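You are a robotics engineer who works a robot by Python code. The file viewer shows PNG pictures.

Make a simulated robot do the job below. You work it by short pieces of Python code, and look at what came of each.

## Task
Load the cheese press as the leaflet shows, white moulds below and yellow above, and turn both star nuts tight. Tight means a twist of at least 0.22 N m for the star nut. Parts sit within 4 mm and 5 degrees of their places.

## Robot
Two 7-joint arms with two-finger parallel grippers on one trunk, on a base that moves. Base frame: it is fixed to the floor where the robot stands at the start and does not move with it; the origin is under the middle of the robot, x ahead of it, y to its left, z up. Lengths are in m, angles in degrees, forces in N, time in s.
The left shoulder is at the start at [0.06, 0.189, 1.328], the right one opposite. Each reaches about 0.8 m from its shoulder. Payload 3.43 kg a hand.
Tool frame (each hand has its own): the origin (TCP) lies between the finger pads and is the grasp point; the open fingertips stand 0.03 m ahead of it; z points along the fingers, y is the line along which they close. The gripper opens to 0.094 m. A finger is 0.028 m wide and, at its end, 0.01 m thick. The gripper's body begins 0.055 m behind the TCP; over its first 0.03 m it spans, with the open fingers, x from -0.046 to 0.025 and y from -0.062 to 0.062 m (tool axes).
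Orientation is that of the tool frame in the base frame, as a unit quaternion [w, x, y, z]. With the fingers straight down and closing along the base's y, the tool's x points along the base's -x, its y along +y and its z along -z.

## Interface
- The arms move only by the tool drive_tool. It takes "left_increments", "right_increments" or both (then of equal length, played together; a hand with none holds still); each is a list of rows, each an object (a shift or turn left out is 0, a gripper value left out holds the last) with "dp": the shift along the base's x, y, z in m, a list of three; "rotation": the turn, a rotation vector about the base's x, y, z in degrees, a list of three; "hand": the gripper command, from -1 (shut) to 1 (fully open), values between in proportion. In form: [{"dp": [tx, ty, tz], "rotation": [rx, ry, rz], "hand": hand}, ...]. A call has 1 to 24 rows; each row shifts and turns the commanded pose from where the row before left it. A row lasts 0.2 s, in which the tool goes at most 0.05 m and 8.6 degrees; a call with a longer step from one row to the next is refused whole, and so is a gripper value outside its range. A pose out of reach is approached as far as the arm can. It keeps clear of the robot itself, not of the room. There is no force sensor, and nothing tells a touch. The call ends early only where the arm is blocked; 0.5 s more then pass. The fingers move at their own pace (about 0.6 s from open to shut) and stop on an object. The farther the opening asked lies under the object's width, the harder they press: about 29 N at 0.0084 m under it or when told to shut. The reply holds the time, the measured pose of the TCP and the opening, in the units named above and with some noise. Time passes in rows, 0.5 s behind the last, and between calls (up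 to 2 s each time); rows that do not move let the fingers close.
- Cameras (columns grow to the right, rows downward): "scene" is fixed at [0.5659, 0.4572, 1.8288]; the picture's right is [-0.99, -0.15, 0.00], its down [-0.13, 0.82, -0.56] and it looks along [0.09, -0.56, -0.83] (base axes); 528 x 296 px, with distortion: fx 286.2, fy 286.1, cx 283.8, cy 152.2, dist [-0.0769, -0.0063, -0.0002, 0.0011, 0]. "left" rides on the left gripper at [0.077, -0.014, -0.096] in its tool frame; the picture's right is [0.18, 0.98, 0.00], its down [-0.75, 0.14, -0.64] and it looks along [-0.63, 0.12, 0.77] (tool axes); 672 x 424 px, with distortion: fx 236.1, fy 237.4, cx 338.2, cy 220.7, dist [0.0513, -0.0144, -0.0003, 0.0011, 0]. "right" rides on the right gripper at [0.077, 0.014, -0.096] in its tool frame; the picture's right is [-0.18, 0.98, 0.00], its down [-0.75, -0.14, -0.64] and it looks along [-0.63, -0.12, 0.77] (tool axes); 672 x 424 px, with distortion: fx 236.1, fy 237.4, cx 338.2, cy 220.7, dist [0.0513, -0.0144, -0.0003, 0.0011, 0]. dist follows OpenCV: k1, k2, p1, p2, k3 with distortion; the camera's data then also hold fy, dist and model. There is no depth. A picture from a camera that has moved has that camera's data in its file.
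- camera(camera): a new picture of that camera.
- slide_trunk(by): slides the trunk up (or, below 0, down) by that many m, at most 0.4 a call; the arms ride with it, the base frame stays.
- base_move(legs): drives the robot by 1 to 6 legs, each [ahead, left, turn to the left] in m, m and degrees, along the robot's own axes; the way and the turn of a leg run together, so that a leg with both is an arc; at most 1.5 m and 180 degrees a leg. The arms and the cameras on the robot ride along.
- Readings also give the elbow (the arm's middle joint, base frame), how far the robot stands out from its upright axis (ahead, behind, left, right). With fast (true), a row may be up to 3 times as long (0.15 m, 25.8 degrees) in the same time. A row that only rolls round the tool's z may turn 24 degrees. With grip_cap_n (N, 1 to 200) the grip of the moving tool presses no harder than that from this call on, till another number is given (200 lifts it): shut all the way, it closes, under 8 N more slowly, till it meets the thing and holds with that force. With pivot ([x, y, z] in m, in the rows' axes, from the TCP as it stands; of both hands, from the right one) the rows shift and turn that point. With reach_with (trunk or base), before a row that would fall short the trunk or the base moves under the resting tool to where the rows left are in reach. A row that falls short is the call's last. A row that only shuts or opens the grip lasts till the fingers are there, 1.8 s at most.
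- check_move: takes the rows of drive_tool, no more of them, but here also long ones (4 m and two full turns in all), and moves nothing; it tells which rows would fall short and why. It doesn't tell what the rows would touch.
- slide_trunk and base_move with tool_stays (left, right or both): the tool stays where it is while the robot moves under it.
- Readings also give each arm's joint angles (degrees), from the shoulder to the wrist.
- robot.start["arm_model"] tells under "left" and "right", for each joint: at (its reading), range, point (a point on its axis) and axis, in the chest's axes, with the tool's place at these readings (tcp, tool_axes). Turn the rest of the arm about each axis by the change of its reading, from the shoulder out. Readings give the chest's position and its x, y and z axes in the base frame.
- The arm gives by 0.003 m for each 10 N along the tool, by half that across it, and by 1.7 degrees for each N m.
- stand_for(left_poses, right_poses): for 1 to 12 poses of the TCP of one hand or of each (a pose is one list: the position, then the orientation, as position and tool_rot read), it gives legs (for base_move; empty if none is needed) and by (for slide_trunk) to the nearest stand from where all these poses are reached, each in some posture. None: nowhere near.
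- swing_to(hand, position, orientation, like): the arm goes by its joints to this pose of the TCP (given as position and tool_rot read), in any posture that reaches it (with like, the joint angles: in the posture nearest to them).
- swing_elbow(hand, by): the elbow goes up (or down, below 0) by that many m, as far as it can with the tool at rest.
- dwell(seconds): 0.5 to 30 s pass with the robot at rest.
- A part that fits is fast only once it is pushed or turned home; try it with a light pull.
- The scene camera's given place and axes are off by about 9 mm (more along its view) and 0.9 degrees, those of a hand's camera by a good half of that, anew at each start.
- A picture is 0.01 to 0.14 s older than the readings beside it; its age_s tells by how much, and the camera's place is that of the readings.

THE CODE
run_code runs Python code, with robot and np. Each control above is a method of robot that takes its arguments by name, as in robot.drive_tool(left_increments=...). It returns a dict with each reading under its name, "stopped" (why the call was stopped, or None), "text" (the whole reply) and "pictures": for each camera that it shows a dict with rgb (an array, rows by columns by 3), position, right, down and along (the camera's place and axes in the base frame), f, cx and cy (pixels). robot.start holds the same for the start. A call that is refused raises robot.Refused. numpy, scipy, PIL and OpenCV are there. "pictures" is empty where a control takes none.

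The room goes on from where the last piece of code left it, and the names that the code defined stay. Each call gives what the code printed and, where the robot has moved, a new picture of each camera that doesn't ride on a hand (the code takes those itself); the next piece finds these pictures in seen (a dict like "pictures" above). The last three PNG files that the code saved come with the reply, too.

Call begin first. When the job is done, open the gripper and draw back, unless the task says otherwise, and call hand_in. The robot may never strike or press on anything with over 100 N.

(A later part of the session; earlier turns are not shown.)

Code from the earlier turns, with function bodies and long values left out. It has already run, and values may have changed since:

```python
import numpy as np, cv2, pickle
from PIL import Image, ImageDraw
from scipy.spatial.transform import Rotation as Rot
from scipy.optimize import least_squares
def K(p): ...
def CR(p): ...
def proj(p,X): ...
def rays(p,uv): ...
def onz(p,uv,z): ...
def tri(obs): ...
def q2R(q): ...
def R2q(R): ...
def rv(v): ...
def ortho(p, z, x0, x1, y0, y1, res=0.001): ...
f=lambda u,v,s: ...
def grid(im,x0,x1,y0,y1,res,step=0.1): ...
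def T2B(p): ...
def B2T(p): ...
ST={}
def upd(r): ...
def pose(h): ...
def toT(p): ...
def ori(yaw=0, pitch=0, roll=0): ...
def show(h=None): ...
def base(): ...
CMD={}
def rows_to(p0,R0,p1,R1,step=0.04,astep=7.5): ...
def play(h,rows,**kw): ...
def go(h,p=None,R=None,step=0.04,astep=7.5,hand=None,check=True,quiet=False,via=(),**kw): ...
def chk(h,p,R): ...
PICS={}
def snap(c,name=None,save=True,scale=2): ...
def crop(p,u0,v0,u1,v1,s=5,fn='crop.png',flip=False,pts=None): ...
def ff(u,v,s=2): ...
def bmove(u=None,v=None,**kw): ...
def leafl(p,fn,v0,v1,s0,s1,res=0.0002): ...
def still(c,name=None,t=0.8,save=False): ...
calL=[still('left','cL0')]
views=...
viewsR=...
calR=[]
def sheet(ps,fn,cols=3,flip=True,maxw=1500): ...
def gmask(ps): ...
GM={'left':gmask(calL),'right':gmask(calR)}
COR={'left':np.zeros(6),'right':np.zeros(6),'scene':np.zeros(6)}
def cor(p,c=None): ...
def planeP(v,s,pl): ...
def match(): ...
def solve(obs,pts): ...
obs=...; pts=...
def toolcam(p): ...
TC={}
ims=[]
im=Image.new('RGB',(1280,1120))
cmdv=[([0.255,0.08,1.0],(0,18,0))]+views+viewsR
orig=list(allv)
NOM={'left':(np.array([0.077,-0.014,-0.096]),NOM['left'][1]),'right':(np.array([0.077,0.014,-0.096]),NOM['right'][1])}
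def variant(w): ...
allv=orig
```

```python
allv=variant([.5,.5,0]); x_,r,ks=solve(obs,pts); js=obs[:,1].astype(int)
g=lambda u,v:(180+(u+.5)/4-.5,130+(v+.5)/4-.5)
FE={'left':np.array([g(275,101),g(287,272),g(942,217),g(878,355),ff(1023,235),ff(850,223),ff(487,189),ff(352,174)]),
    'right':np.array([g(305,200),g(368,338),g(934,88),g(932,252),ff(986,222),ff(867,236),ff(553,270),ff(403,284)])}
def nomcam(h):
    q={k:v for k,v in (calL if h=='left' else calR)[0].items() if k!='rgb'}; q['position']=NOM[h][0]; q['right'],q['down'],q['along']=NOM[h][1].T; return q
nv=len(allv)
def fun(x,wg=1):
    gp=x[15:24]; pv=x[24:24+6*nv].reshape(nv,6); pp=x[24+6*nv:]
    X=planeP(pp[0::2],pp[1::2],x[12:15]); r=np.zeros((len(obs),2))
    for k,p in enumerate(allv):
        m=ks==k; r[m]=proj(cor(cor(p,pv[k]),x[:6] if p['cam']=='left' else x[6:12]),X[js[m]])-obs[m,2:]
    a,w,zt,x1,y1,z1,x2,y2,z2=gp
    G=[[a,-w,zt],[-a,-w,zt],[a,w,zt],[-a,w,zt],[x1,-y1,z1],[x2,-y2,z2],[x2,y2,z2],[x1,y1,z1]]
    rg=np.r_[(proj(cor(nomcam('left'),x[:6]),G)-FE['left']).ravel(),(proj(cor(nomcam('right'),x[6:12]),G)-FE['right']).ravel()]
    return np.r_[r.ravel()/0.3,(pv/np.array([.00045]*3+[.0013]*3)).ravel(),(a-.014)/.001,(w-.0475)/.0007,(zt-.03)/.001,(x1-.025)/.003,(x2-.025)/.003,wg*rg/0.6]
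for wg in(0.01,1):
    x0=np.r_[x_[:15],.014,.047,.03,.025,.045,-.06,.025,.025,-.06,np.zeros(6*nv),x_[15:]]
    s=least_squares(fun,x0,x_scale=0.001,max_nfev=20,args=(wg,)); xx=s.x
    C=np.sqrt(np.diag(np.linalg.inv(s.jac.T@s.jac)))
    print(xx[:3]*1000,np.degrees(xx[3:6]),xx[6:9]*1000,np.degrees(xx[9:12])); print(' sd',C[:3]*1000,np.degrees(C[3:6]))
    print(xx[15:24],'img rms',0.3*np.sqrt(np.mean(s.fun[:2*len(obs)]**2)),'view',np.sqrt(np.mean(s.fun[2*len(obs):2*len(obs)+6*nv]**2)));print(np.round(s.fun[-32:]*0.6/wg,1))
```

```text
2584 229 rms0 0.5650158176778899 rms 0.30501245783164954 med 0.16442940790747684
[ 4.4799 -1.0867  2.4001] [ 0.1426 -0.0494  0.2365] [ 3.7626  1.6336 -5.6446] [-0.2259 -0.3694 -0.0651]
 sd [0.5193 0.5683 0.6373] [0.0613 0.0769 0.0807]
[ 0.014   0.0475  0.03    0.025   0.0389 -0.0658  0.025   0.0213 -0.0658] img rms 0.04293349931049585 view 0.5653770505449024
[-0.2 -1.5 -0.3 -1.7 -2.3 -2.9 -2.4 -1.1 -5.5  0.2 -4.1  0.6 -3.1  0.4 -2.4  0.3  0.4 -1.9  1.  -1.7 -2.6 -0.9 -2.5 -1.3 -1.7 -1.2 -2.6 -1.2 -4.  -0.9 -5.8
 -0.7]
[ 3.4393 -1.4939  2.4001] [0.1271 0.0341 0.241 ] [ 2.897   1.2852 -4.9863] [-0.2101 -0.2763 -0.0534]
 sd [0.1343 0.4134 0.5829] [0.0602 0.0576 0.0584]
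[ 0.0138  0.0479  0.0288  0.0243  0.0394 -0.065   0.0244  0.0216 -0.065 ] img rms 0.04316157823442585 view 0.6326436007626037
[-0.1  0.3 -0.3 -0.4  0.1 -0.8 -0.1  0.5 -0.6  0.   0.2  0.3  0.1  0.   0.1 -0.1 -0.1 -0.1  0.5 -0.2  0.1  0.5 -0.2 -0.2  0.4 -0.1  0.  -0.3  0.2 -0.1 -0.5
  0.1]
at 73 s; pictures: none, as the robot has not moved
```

```python
COR['left']=xx[:6];COR['right']=xx[6:12]
TC={h:cor(nomcam(h)) for h in('left','right')}
pickle.dump((TC,NOM,GM),open('cal.pkl','wb'))
def camat(h,t,R,rgb=None):
    q=dict(TC[h]); q['position']=t+R@TC[h]['position']
    for k in('right','down','along'): q[k]=R@TC[h][k]
    q['tcp']=t;q['R']=R;q['rgb']=rgb; return q
def look(h,name=None,t=0.6):
    if t: upd(robot.dwell(seconds=t))
    p=snap(h,save=False); n0,nR=NOM[h]; R1=CR(p)@nR.T; t1=p['position']-R1@n0
    R=Rot.from_matrix([R1,p['R']]).mean().as_matrix(); q=camat(h,(t1+p['tcp'])/2,R,p['rgb']); q['w']=p['w']; q['cmd']=CMD.get(h)
    if name: PICS[name]=q; pickle.dump(q,open('pic_%s.pkl'%name,'wb'))
    return q
def full(p,fn,pts=None): return crop(p,0,0,672,424,2,fn,flip=True,pts=pts)
go('left',[0.02,0.42,1.08],ori(0,-10)); full(look('left','s1'),'a.png')
go('right',[0.16,-0.36,1.08],ori(0,-10),via=[([0.16,-0.3,1.2],None)]); full(look('right','s2'),'b.png')
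```

```text
left [0.0193 0.4213 1.0793] yaw/pitch/roll [-0.1 -9.9 -0.2] w 0.0939 j [ 29  53   6  83  -6  46 -25] t 75.1
   err mm [-0.7  1.3 -0.7] deg 0.3
right [ 0.1599 -0.3283  1.1429] yaw/pitch/roll [5.3 1.  0.6] w 0.094 j [ 16  59  -3  68   1  55 -21] t 78.5
   err mm [-0.1 31.7 62.9] deg 12.2
at 79 s; pictures: scene, a.png, b.png
```

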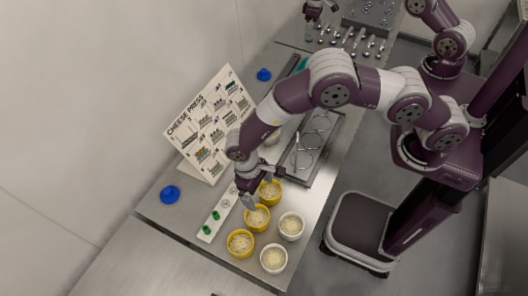

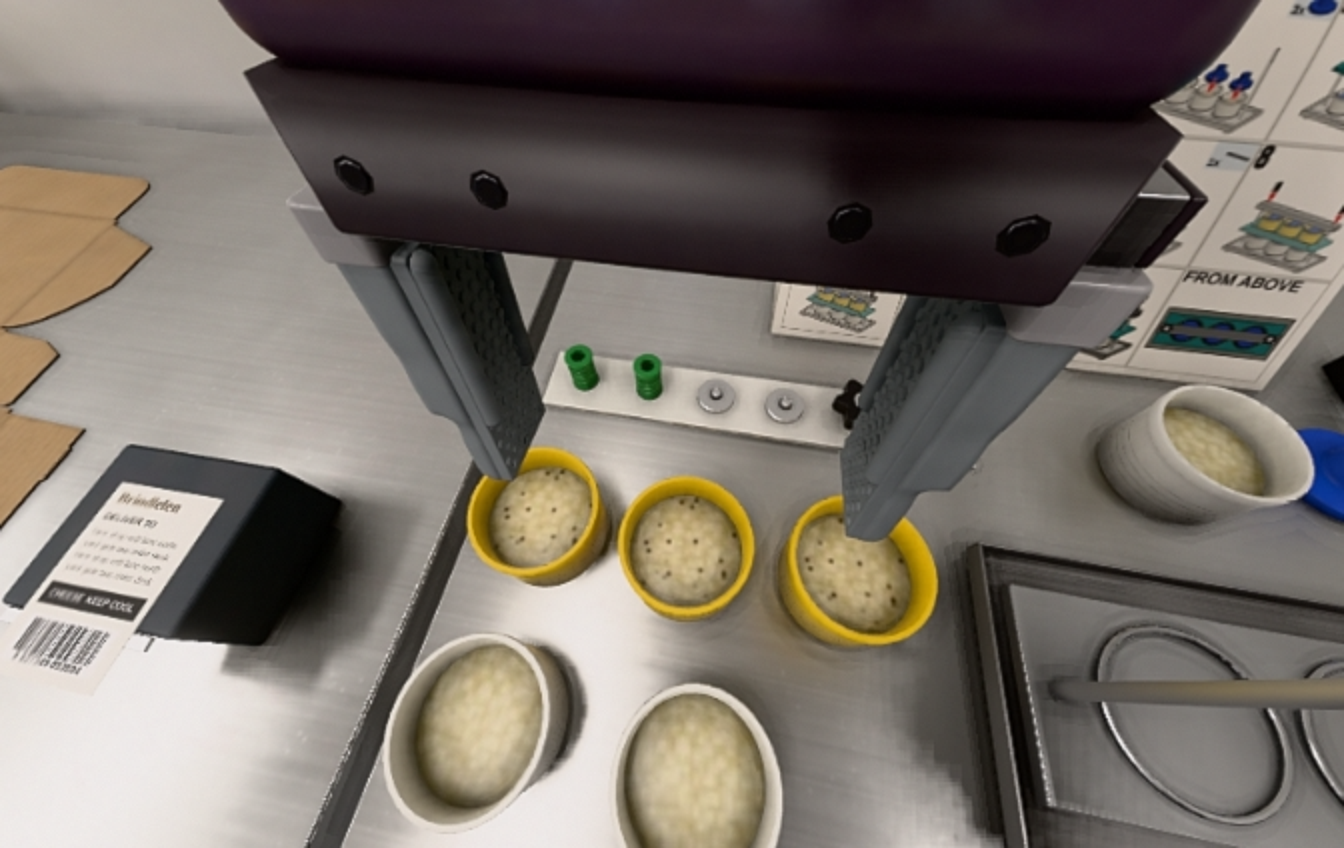

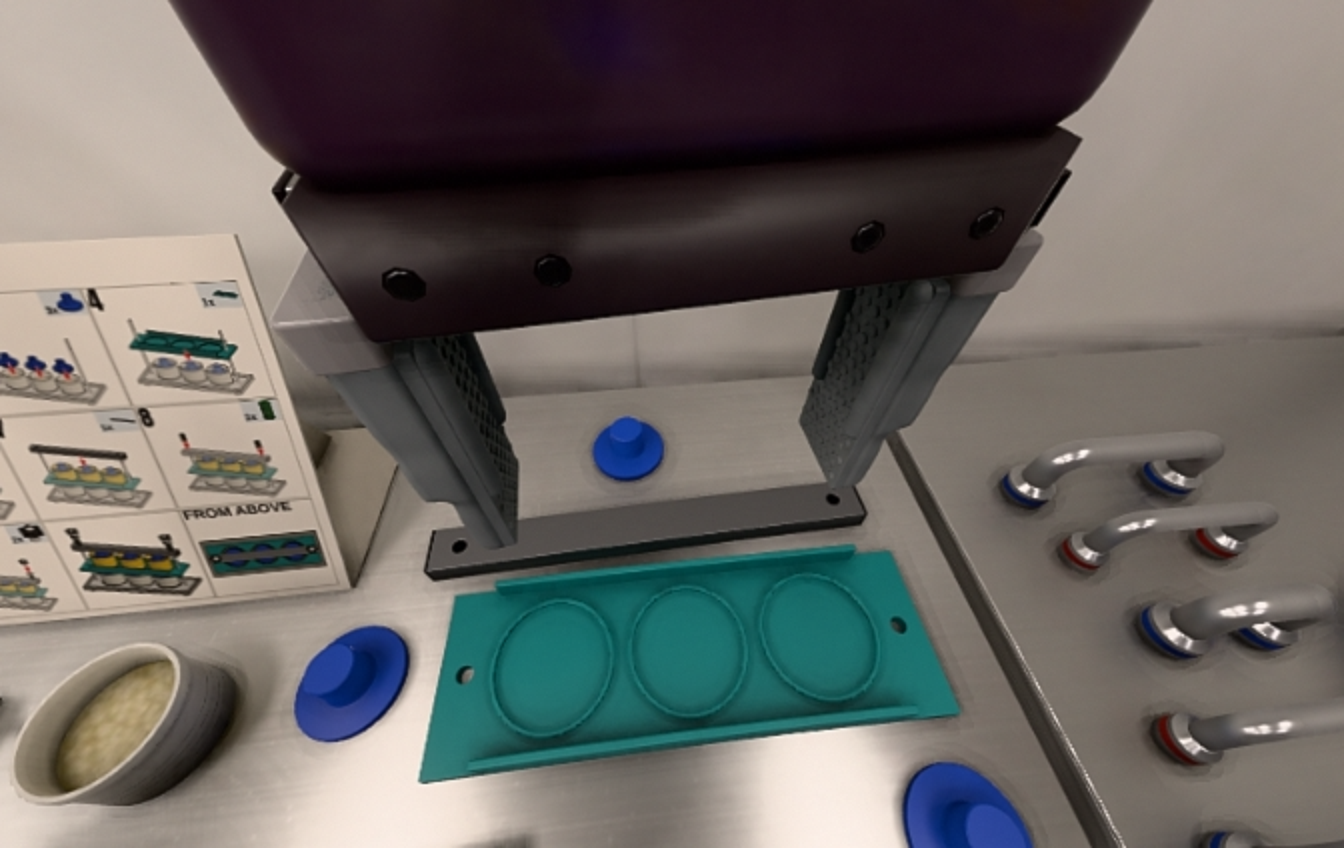

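```python
class Fail(Exception): pass
def play(h,rows,check=True,**kw):
    for i in range(0,len(rows),24):
        ch=rows[i:i+24]
        if check:
            t=robot.check_move(**{h+'_increments':ch})['text']
            if not t.startswith('every row'):
                if i>0: CMD.pop(h,None)
                raise Fail('check(%d): '%i+t)
        r=upd(robot.drive_tool(**{h+'_increments':ch},**kw))
        ex=[l for l in r['text'].split('\n') if not any(l.startswith(k) for k in('time_s','left_','right_','left joints','right joints','trunk travel','robot x','stands out','chest '))]
        if ex: print('TEXT:',ex)
        if r['stopped'] or any('short' in l for l in ex): CMD.pop(h,None); show(h); raise Fail('stopped/short')
    return r
def go(h,p=None,R=None,step=0.04,astep=7.5,hand=None,check=True,quiet=False,via=(),**kw):
    p0,R0=CMD.get(h) or pose(h); rows=[]
    for pp,RR in list(via)+[(p,R)]:
        p1=p0.copy() if pp is None else np.array(pp,float); R1=R0 if RR is None else RR
        rows+=rows_to(p0,R0,p1,R1,step,astep); p0,R0=p1,R1
    if hand is not None: rows[0]['hand']=float(hand)
    r=play(h,rows,check,**kw); CMD[h]=(p1,R1)
    pm,Rm=pose(h); e=np.linalg.norm(pm-p1); ea=np.degrees(Rot.from_matrix(Rm@R1.T).magnitude())
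    if not quiet or e>0.004 or ea>1.5: show(h); print('   err mm',np.round((pm-p1)*1000,1),'deg %.1f'%ea)
    return r
CMD.pop('right')
go('right',[0.05,-0.40,1.06],ori(0,-5)); full(look('right','s3'),'a.png')
go('right',[0.22,-0.32,1.0],ori(0,0)); full(look('right','s4'),'b.png')
print(ST['text'])
```

```text
right [ 0.0499 -0.4012  1.0624] yaw/pitch/roll [-0.1 -4.8 -0.2] w 0.094 j [ 27  55   6  83  -4  40 -24] t 81.0
   err mm [-0.1 -1.2  2.4] deg 0.2
Traceback (most recent call last):
  File "code24", line 28, in <module>
    go('right',[0.22,-0.32,1.0],ori(0,0)); full(look('right','s4'),'b.png')
    ~~^^^^^^^^^^^^^^^^^^^^^^^^^^^^^^^^^^^
  File "code24", line 22, in go
    r=play(h,rows,check,**kw); CMD[h]=(p1,R1)
  File "code24", line 10, in play
    raise Fail('check(%d): '%i+t)
Fail: check(0): right hand would fall short: row 4, 5 (row 4: joint 6 at its end (1 is at the shoulder); short by 0.006 m and 0.0 degrees; no clear posture reaches the last pose from here; it does with the base 0.1 m ahead and 0.0 to the left; it does with the tool turned by [-9.0, -29.0, 0.0] degrees about the base axes; with reach_with the robot looks for a place from which the rows are in reach)
at 82 s; pictures: scene, a.png
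```

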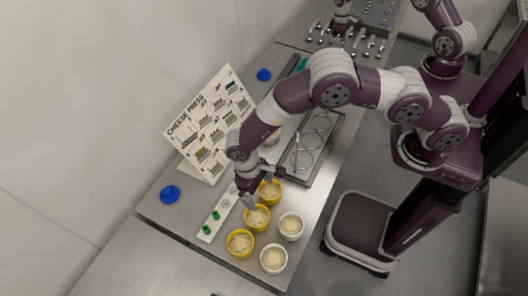

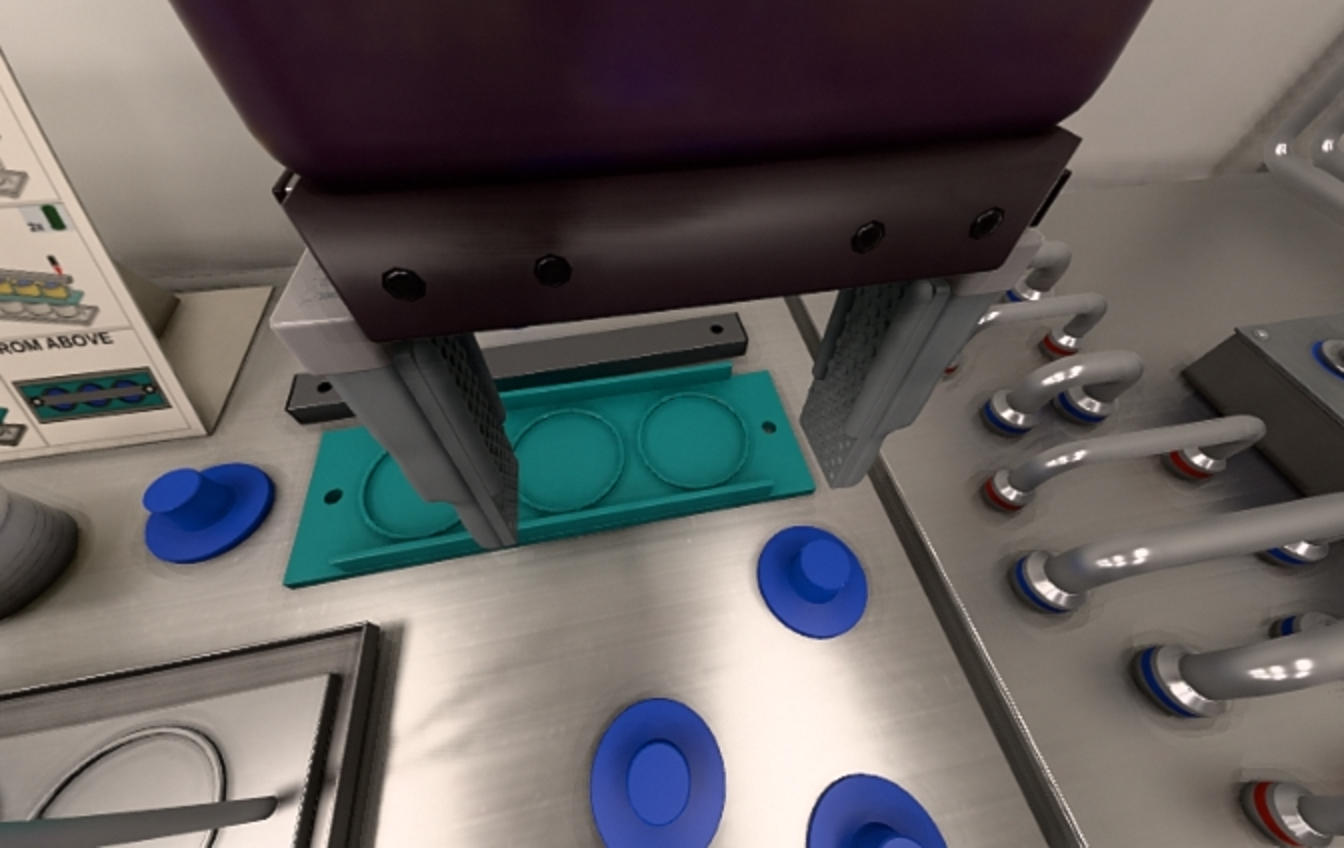

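```python
go('left',[-0.05,0.47,1.02],ori(0,-15)); full(look('left','s5'),'a.png')
go('left',[0.15,0.40,0.96],ori(0,0)); full(look('left','s6'),'b.png')
go('left',[0.15,0.27,0.96],ori(-15,0)); full(look('left','s7'),'c.png')
```

```text
left [-0.0509  0.4699  1.0195] yaw/pitch/roll [ -0.  -14.8  -0.4] w 0.0939 j [ 38  59  10  82 -13  42 -27] t 82.8
   err mm [-0.9 -0.1 -0.5] deg 0.4
left [0.147  0.3997 0.958 ] yaw/pitch/roll [-0.  -0.1 -0.1] w 0.0939 j [ 22  87  -1  45   0  49 -23] t 85.1
   err mm [-3.  -0.3 -2. ] deg 0.2
left [0.1491 0.2694 0.9588] yaw/pitch/roll [-15.   -0.2  -0.3] w 0.0939 j [  9  76   6  59   0  39 -24] t 87.4
   err mm [-0.9 -0.6 -1.2] deg 0.3
at 88 s; pictures: scene, a.png, b.png, c.png
```

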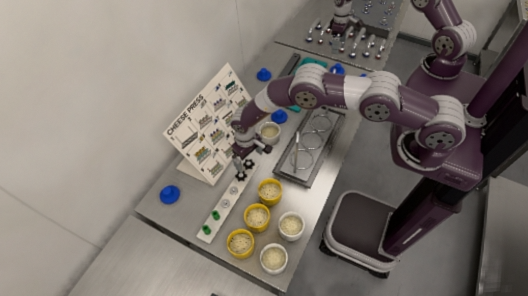

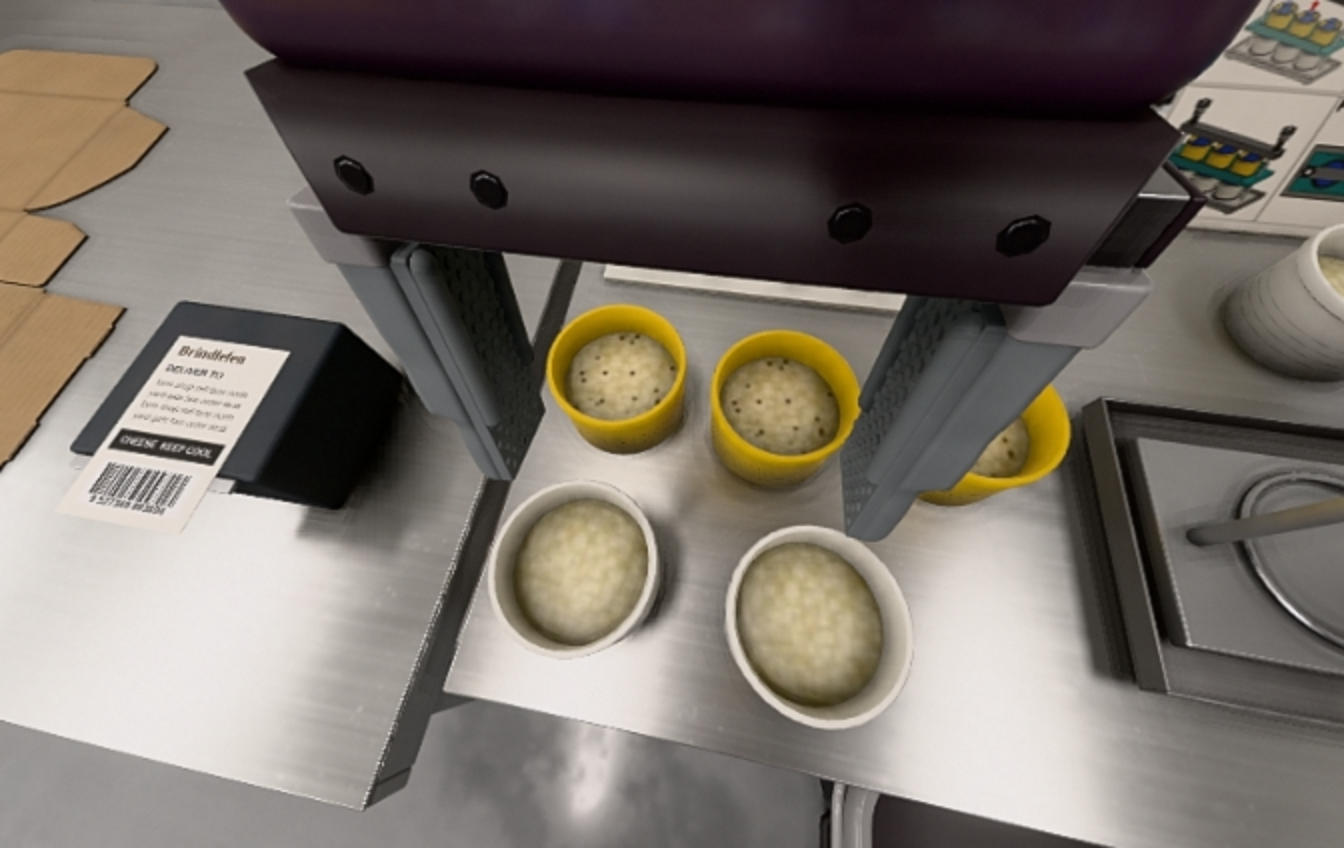

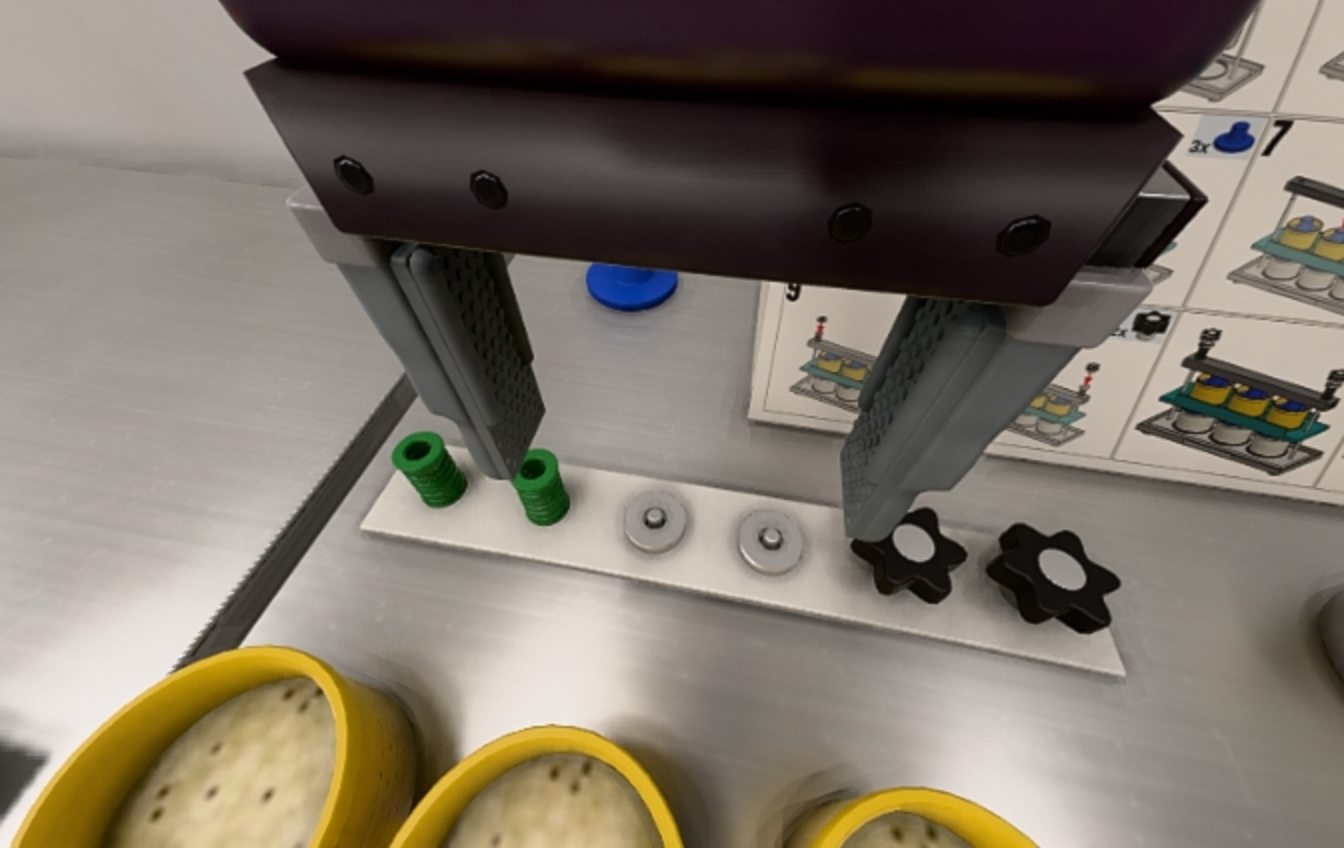

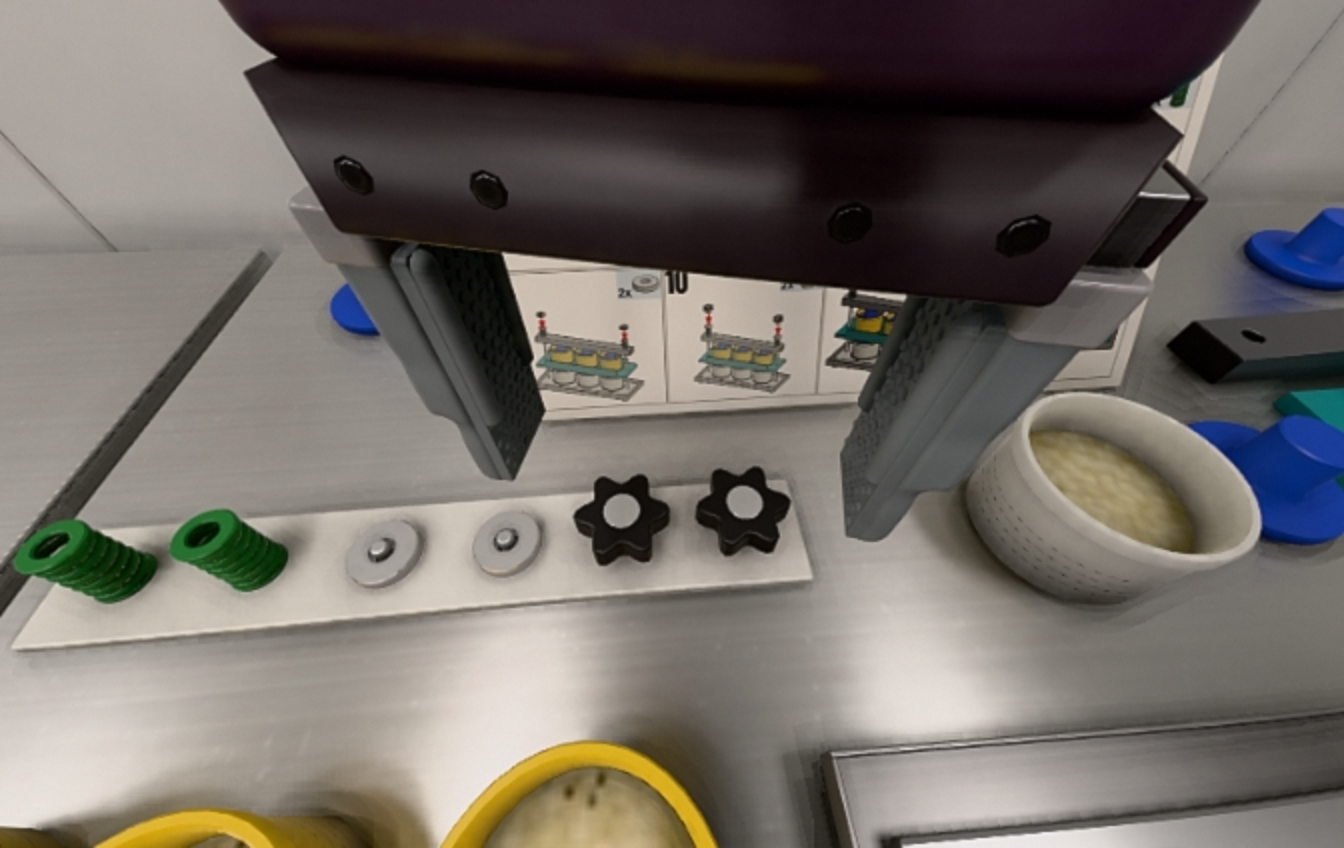

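```python
def circ(c,r,n=90,R=None):
    t=np.linspace(0,2*np.pi,n,endpoint=False); d=np.c_[np.cos(t),np.sin(t),0*t]
    if R is not None: d=d@R.T
    return np.array(c)+r*d
def fitpts(obs,x0,fix=()):
    x0=np.array(x0,float); free=[i for i in range(4) if i not in fix]
    def fun(y):
        x=x0.copy(); x[free]=y; r=[]
        for p,uv in obs:
            P=np.atleast_2d(onz(p,uv,x[2])); r+=list(np.hypot(*(P[:,:2]-x[:2]).T)-x[3])
        return np.array(r)*1000
    s=least_squares(fun,x0[free],x_scale=.001,loss='soft_l1',f_scale=0.3); x=x0.copy(); x[free]=s.x
    return x,np.sqrt(np.mean(s.fun**2))
def edges(p,c,r,w=0.002,n=120,chan=None,pol=0,thr=6,R=None,mask=True,arc=None):
    img=p['rgb'].astype(np.float32)
    if chan is not None: img=chan(img)[...,None]
    img=np.ascontiguousarray(img)
    ds=np.linspace(-w,w,21); U=np.stack([proj(p,circ(c,r+d,n,R)) for d in ds],1).astype(np.float32)
    nn=U[:,-1]-U[:,0]; tg=np.roll(U[:,10],-1,0)-np.roll(U[:,10],1,0); tg/=np.linalg.norm(tg,axis=1)[:,None]
    no=np.c_[tg[:,1],-tg[:,0]]; no*=np.sign((no*nn).sum(1))[:,None]; no=no[:,None,:].astype(np.float32)*0.6
    A=cv2.remap(img,*np.moveaxis(U+no,2,0),cv2.INTER_CUBIC).reshape(n,21,-1); B=cv2.remap(img,*np.moveaxis(U-no,2,0),cv2.INTER_CUBIC).reshape(n,21,-1)
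    G=np.linalg.norm(A-B,axis=2) if pol==0 else pol*(A-B).mean(2)
    out=[]
    for i in range(n):
        k=G[i].argmax(); u,v=U[i,k]
        if arc is not None and not arc(i*360/n): continue
        if k in(0,20) or G[i,k]<thr or not(2<u<669 and 2<v<421): continue
        if mask is True and GM[p['cam']][int(v),int(u)]: continue
        if isinstance(mask,np.ndarray) and mask[int(v),int(u)]: continue
        out.append(U[i,k])
    return np.array(out).reshape(-1,2)
def fitc(ps,x0,fix=(),ws=(0.003,0.0015),**kw):
    x=np.array(x0,float)
    for w in ws:
        obs=[(p,edges(p,x[:3],x[3],w,**kw)) for p in ps]; obs=[o for o in obs if len(o[1])>3]
        x,e=fitpts(obs,x,fix)
    return x,round(e,2),[len(o[1]) for o in obs]
for h in GM:
    n,lab,st,_=cv2.connectedComponentsWithStats(GM[h]); GM[h]=(lab==(1+st[1:,4].argmax())).astype(np.uint8)
P=PICS
F=lambda L:np.array([ff(*a) for a in L])
print('W1 outer',fitpts([(P['s1'],F([(385,760),(480,634),(551,700),(445,830)])),(P['s5'],F([(489,575),(585,481),(657,560),(565,657)]))],[-.07,.54,.86,.045]))
print('W2 outer',fitpts([(P['s1'],F([(612,785),(695,684),(783,790)])),(P['s5'],F([(726,610),(805,526),(913,645),(835,728)]))],[-.07,.4,.86,.045]))
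print('Y2 outer',fitpts([(P['s1'],F([(618,548),(688,477),(755,548),(688,619)])),(P['s5'],F([(711,385),(780,330),(858,400),(788,463)]))],[.07,.42,.86,.045]))
print('table corner',tri([(P['s1'],ff(771,333)),(P['s6'],ff(747,419))]))
for nm,a1,a2 in[('sp1',(418,451),(51,545)),('sp2',(535,467),(203,535)),('pinw1',(655,515),(380,547)),('pinw2',(771,536),(505,537)),('n1',(913,543),(622,510)),('n2',(1062,569),(744,502)),('rack',(361,527),(12,647)),('rack',(1125,674),(812,579))]:
    print(nm,tri([(P['s6'],ff(*a1)),(P['s7'],ff(*a2))]))
```

```text
W1 outer (array([-0.0811,  0.5275,  0.8583,  0.0457]), np.float64(0.47575334205520675))
W2 outer (array([-0.0859,  0.3961,  0.8584,  0.0459]), np.float64(0.2517755452157014))
Y2 outer (array([0.0379, 0.4216, 0.8628, 0.0458]), np.float64(0.7378677285517632))
table corner (array([0.2692, 0.3717, 0.807 ]), [array([ 0. , -0.1]), array([0. , 0.1])])
sp1 (array([0.1842, 0.5397, 0.8476]), [array([ 0. , -0.2]), array([-0. ,  0.2])])
sp2 (array([0.1835, 0.4767, 0.8491]), [array([ 0.2, -1.1]), array([-0.1,  1.3])])
pinw1 (array([0.1847, 0.4163, 0.8181]), [array([ 0.1, -0.5]), array([-0. ,  0.5])])
pinw2 (array([0.1846, 0.3545, 0.8175]), [array([ 0. , -0.4]), array([0. , 0.4])])
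n1 (array([0.1841, 0.2922, 0.8374]), [array([ 0. , -0.3]), array([0. , 0.2])])
n2 (array([0.1832, 0.2308, 0.8387]), [array([-0. , -0.6]), array([0.1, 0.5])])
rack (array([0.1558, 0.5744, 0.8067]), [array([ 0.1, -0.2]), array([-0.1,  0.2])])
rack (array([0.1541, 0.1972, 0.8076]), [array([-0.2, -1.1]), array([0.2, 0.9])])
at 88 s; pictures: none, as the robot has not moved
```

```python
crop(P['s7'],30,110,200,240,7,'a.png',flip=True)
def radial(p,c,z,rs):
    g=p['rgb'].astype(np.float32).mean(2); out=[]
    for r in rs:
        uv=proj(p,circ([c[0],c[1],z],r,180)).astype(np.float32)
        out.append(cv2.remap(g,uv[:,:1].copy(),uv[:,1:].copy(),cv2.INTER_CUBIC)[:,0])
    return np.array(out)
ps=[P['s1'],P['s5']]
for nm,x0 in[('W1',[-0.0811,0.5275,0.8583]),('W2',[-0.0859,0.3961,0.8584]),('Y2',[0.038,0.4216,0.860])]:
    print(nm,'in',fitc(ps,x0+[0.042],pol=1,ws=(0.003,0.002,0.0015)),'out',fitc(ps,x0+[0.0458],ws=(0.0015,0.0015)))
im=ortho(P['s5'],0.859,-0.15,0.1,0.33,0.6,0.00025); Image.fromarray(im).save('b.png')
```

```text
W1 in (array([-0.0811,  0.5281,  0.8613,  0.0421]), np.float64(0.32), [116, 115]) out (array([-0.0812,  0.5274,  0.8619,  0.0456]), np.float64(0.43), [117, 111])
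W2 in (array([-0.086 ,  0.3974,  0.8661,  0.0415]), np.float64(0.47), [70, 109]) out (array([-0.0858,  0.3973,  0.861 ,  0.0458]), np.float64(0.37), [77, 111])
Y2 in (array([0.0398, 0.422 , 0.8619, 0.0422]), np.float64(0.41), [116, 89]) out (array([0.04  , 0.4223, 0.8585, 0.0461]), np.float64(0.54), [110, 61])
at 88 s; pictures: a.png, b.png
```

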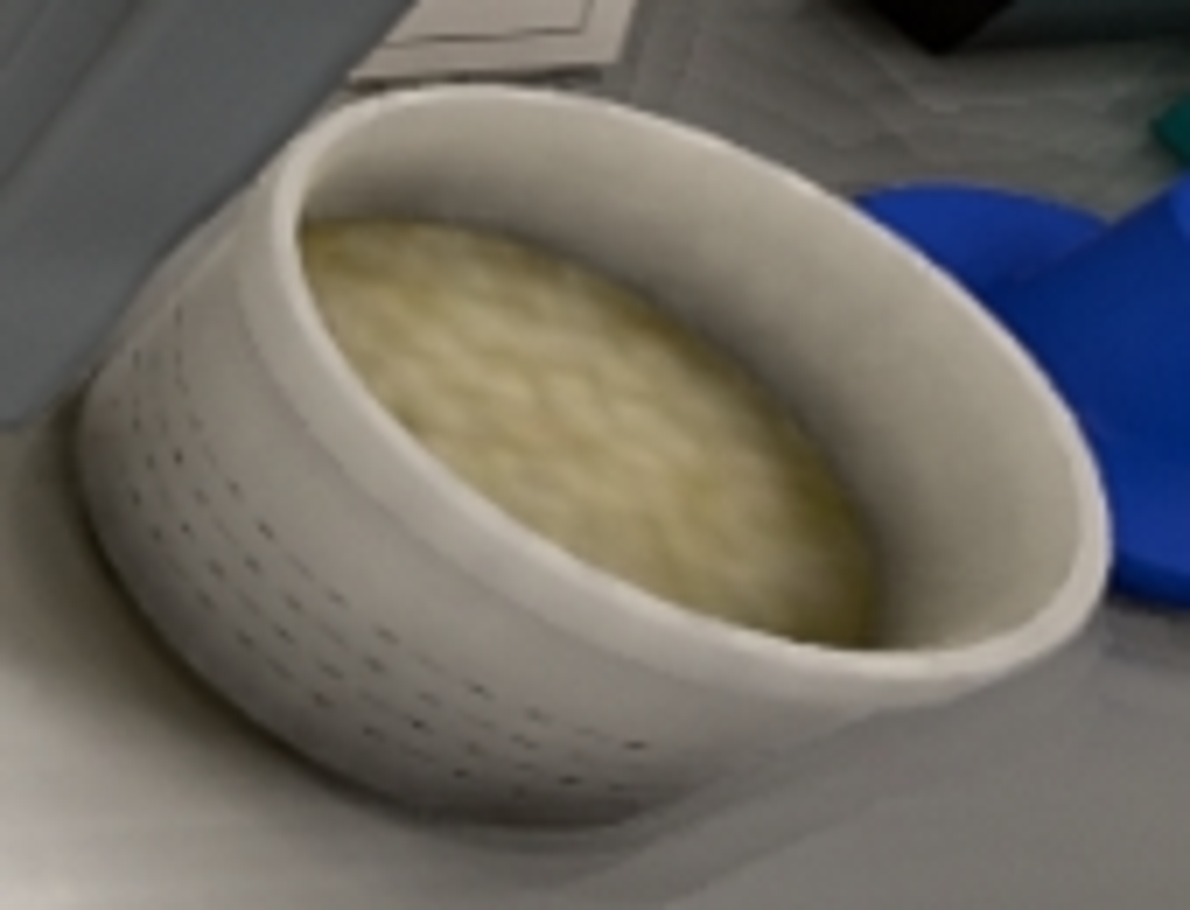

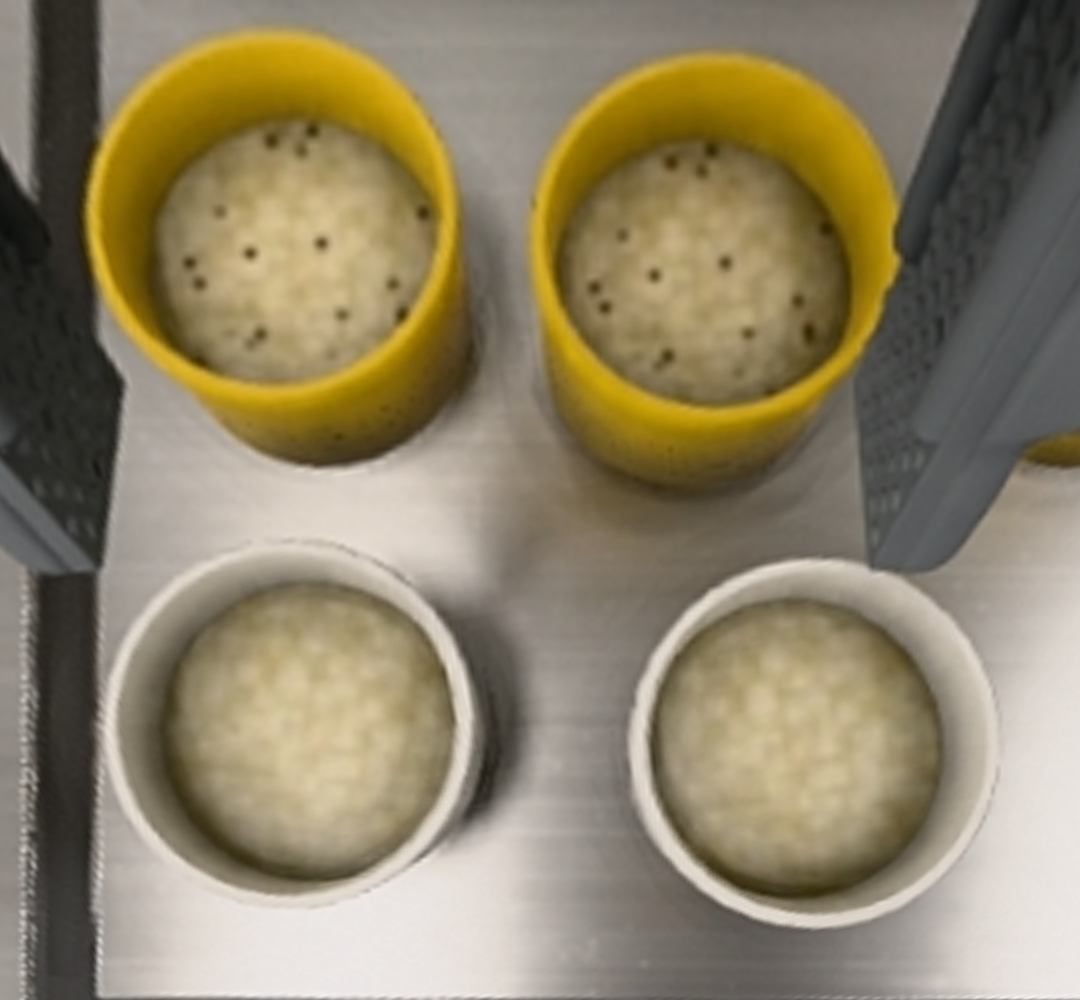

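```python
print('curd',fitc(ps,[-0.0811,0.5278,0.833,0.042],chan=lambda i:i[...,0]-i[...,2],pol=-1,ws=(0.004,0.002),thr=2))
print('seed',tri([(P['s1'],ff(670,541)),(P['s5'],ff(759,402))]),tri([(P['s1'],ff(696,541)),(P['s5'],ff(788,401))]))
go('left',[0.02,0.16,1.16],ori(0,-5),via=[([0.15,0.27,1.14],None)]); full(look('left','p1'),'a.png')
go('left',[0.0,0.0,1.0],ori(0,-10),via=[([0.0,0.02,1.16],None)]); full(look('left','p2'),'b.png')
```

```text
curd (array([-0.0811,  0.5281,  0.8339,  0.0403]), np.float64(0.74), [74, 106])
seed (array([0.0438, 0.4341, 0.8327]), [array([-0.1, -0.1]), array([0.1, 0.1])]) (array([0.0464, 0.4151, 0.8351]), [array([-0.1, -0.1]), array([0.1, 0.1])])
left [0.019  0.1628 1.1575] yaw/pitch/roll [-0.1 -5.3 -0.1] w 0.0939 j [ -4  29  14 102   1  41   3] t 90.6
   err mm [-1.   2.8 -2.5] deg 0.3
left [-0.0014 -0.002   1.0017] yaw/pitch/roll [ -0.1 -10.1  -0.1] w 0.0939 j [-26  56  17  83   8  33  18] t 93.6
   err mm [-1.4 -2.   1.7] deg 0.2
at 94 s; pictures: scene, a.png, b.png
```

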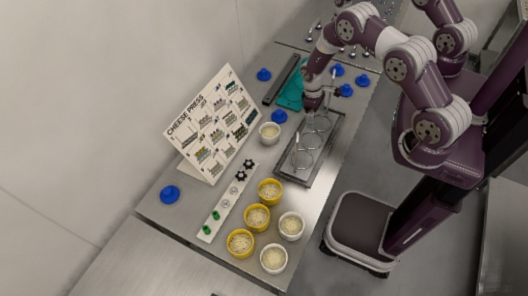

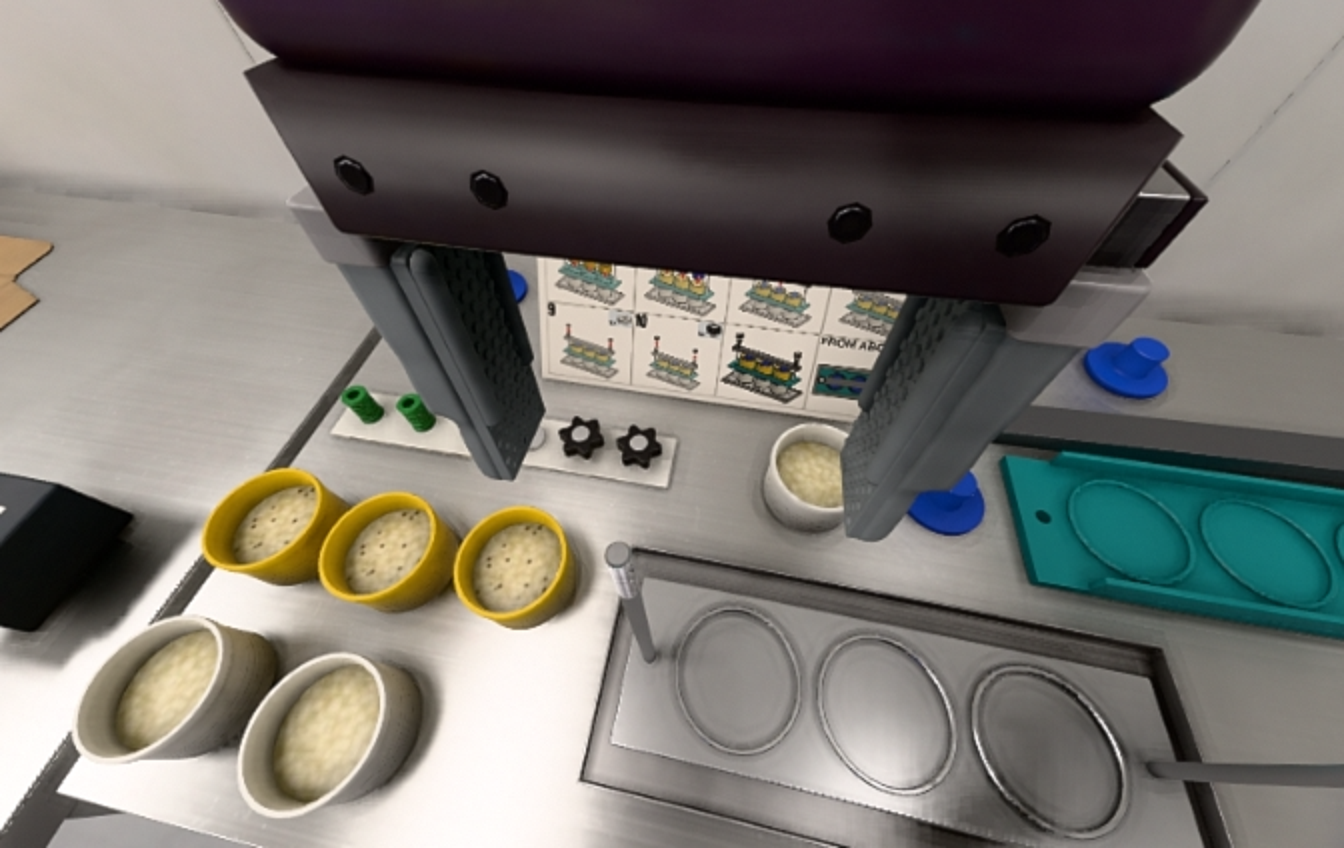

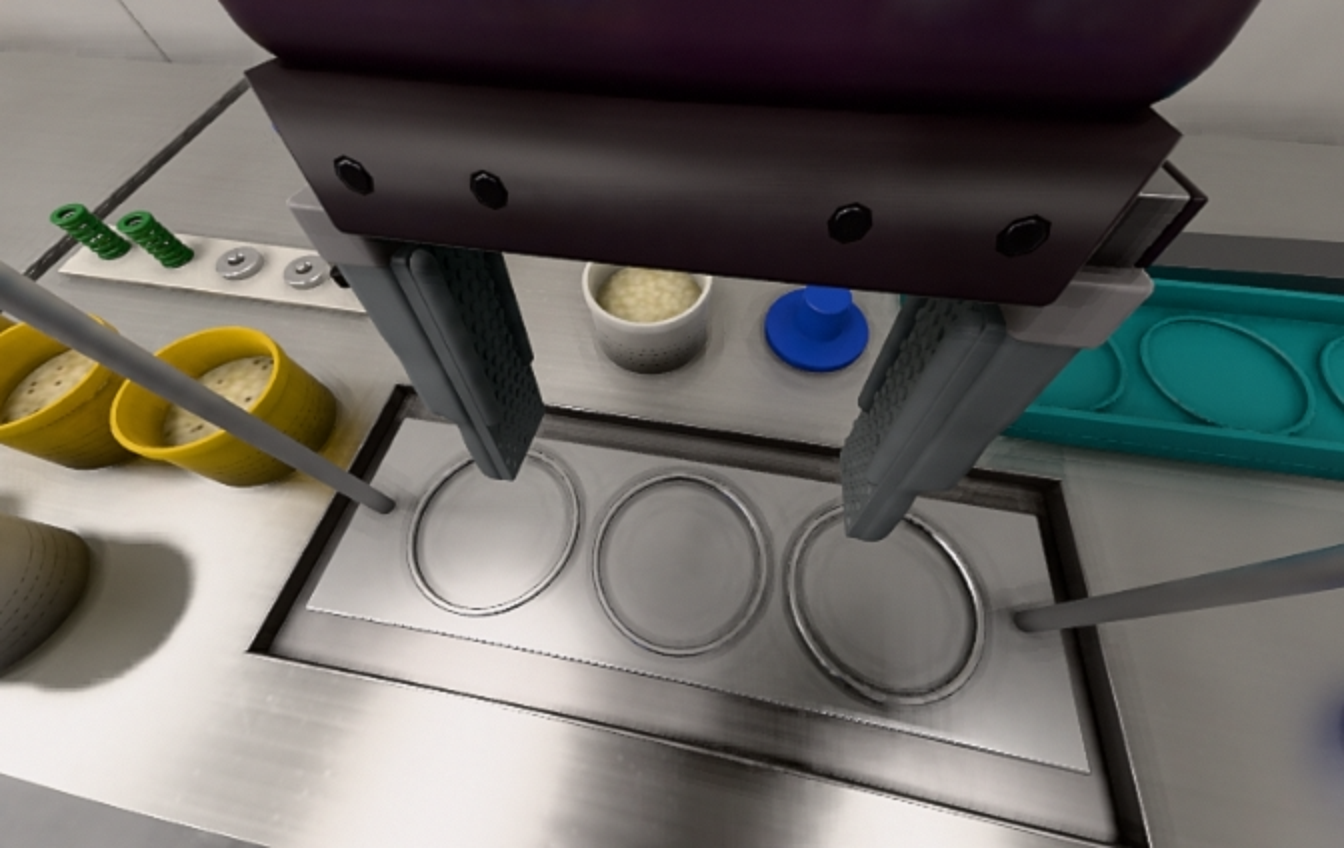

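```python
for nm,a1,a2 in[('plat FL',(611,743),(307,609)),('plat BL',(644,578),(405,419)),('plat BR',(1149,677),(1038,517)),('tray FL',(581,780),(248,651)),('tray BR',(1162,647),(1061,479)),('rodL',(649,657),(386,505)),('rodR',(1156,769),(1024,620))]:
    print(nm,tri([(P['p1'],ff(*a1)),(P['p2'],ff(*a2))]))
go('left',[0.03,0.03,0.96],ori(-20,-12)); look('left','p3')
def og(p,z,u0,u1,v0,v1,res,step,fn=None):
    im=Image.fromarray(ortho(p,z,u0,u1,v0,v1,res)); d=ImageDraw.Draw(im)
    for x in np.arange(np.ceil(u0/step)*step,u1,step):
        d.text((2,(u1-x)/res-5),'%.3f'%x,fill=(255,0,0))
        for y in np.arange(np.ceil(v0/step)*step,v1,step):
            a,b=(v1-y)/res,(u1-x)/res; d.line([(a-3,b),(a+3,b)],fill=(255,0,0)); d.line([(a,b-3),(a,b+3)],fill=(255,0,0))
    for y in np.arange(np.ceil(v0/step)*step,v1,step): d.text(((v1-y)/res-12,2),'%.3f'%y,fill=(255,0,0))
    if fn: im.save(fn)
    return im
def stack(ims,fn,horiz=False):
    if horiz:
        im=Image.new('RGB',(sum(i.width for i in ims),max(i.height for i in ims))); o=0
        for i in ims: im.paste(i,(o,0)); o+=i.width
    else:
        im=Image.new('RGB',(max(i.width for i in ims),sum(i.height for i in ims))); o=0
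        for i in ims: im.paste(i,(0,o)); o+=i.height
    im.save(fn); return im
stack([og(P[n],0.822,-0.075,0.06,-0.21,0.22,0.0003,0.05) for n in('p2','p3')],'a.png')
```

```text
plat FL (array([-0.0615,  0.198 ,  0.8253]), [array([ 0.1, -0.3]), array([-0.2,  0.4])])
plat BL (array([0.0562, 0.198 , 0.8267]), [array([-0.1,  0.2]), array([ 0.1, -0.2])])
plat BR (array([ 0.0589, -0.2034,  0.8193]), [array([-0.4,  0.2]), array([ 0.5, -0.3])])
tray FL (array([-0.0847,  0.213 ,  0.8304]), [array([ 0. , -0.2]), array([-0.1,  0.2])])
tray BR (array([ 0.0808, -0.2138,  0.8287]), [array([-0.8,  0.2]), array([ 1. , -0.4])])
rodL (array([-0.0022,  0.1812,  0.8286]), [array([-0.2,  0.5]), array([ 0.3, -0.6])])
rodR (array([-0.0027, -0.1791,  0.8292]), [array([-0.3,  0.3]), array([ 0.4, -0.4])])
left [0.029  0.029  0.9599] yaw/pitch/roll [-20.2 -12.2  -0.5] w 0.0939 j [-22  67  15  72   1  38   1] t 95.3
   err mm [-1.  -1.  -0.1] deg 0.5
at 96 s; pictures: scene, a.png
```

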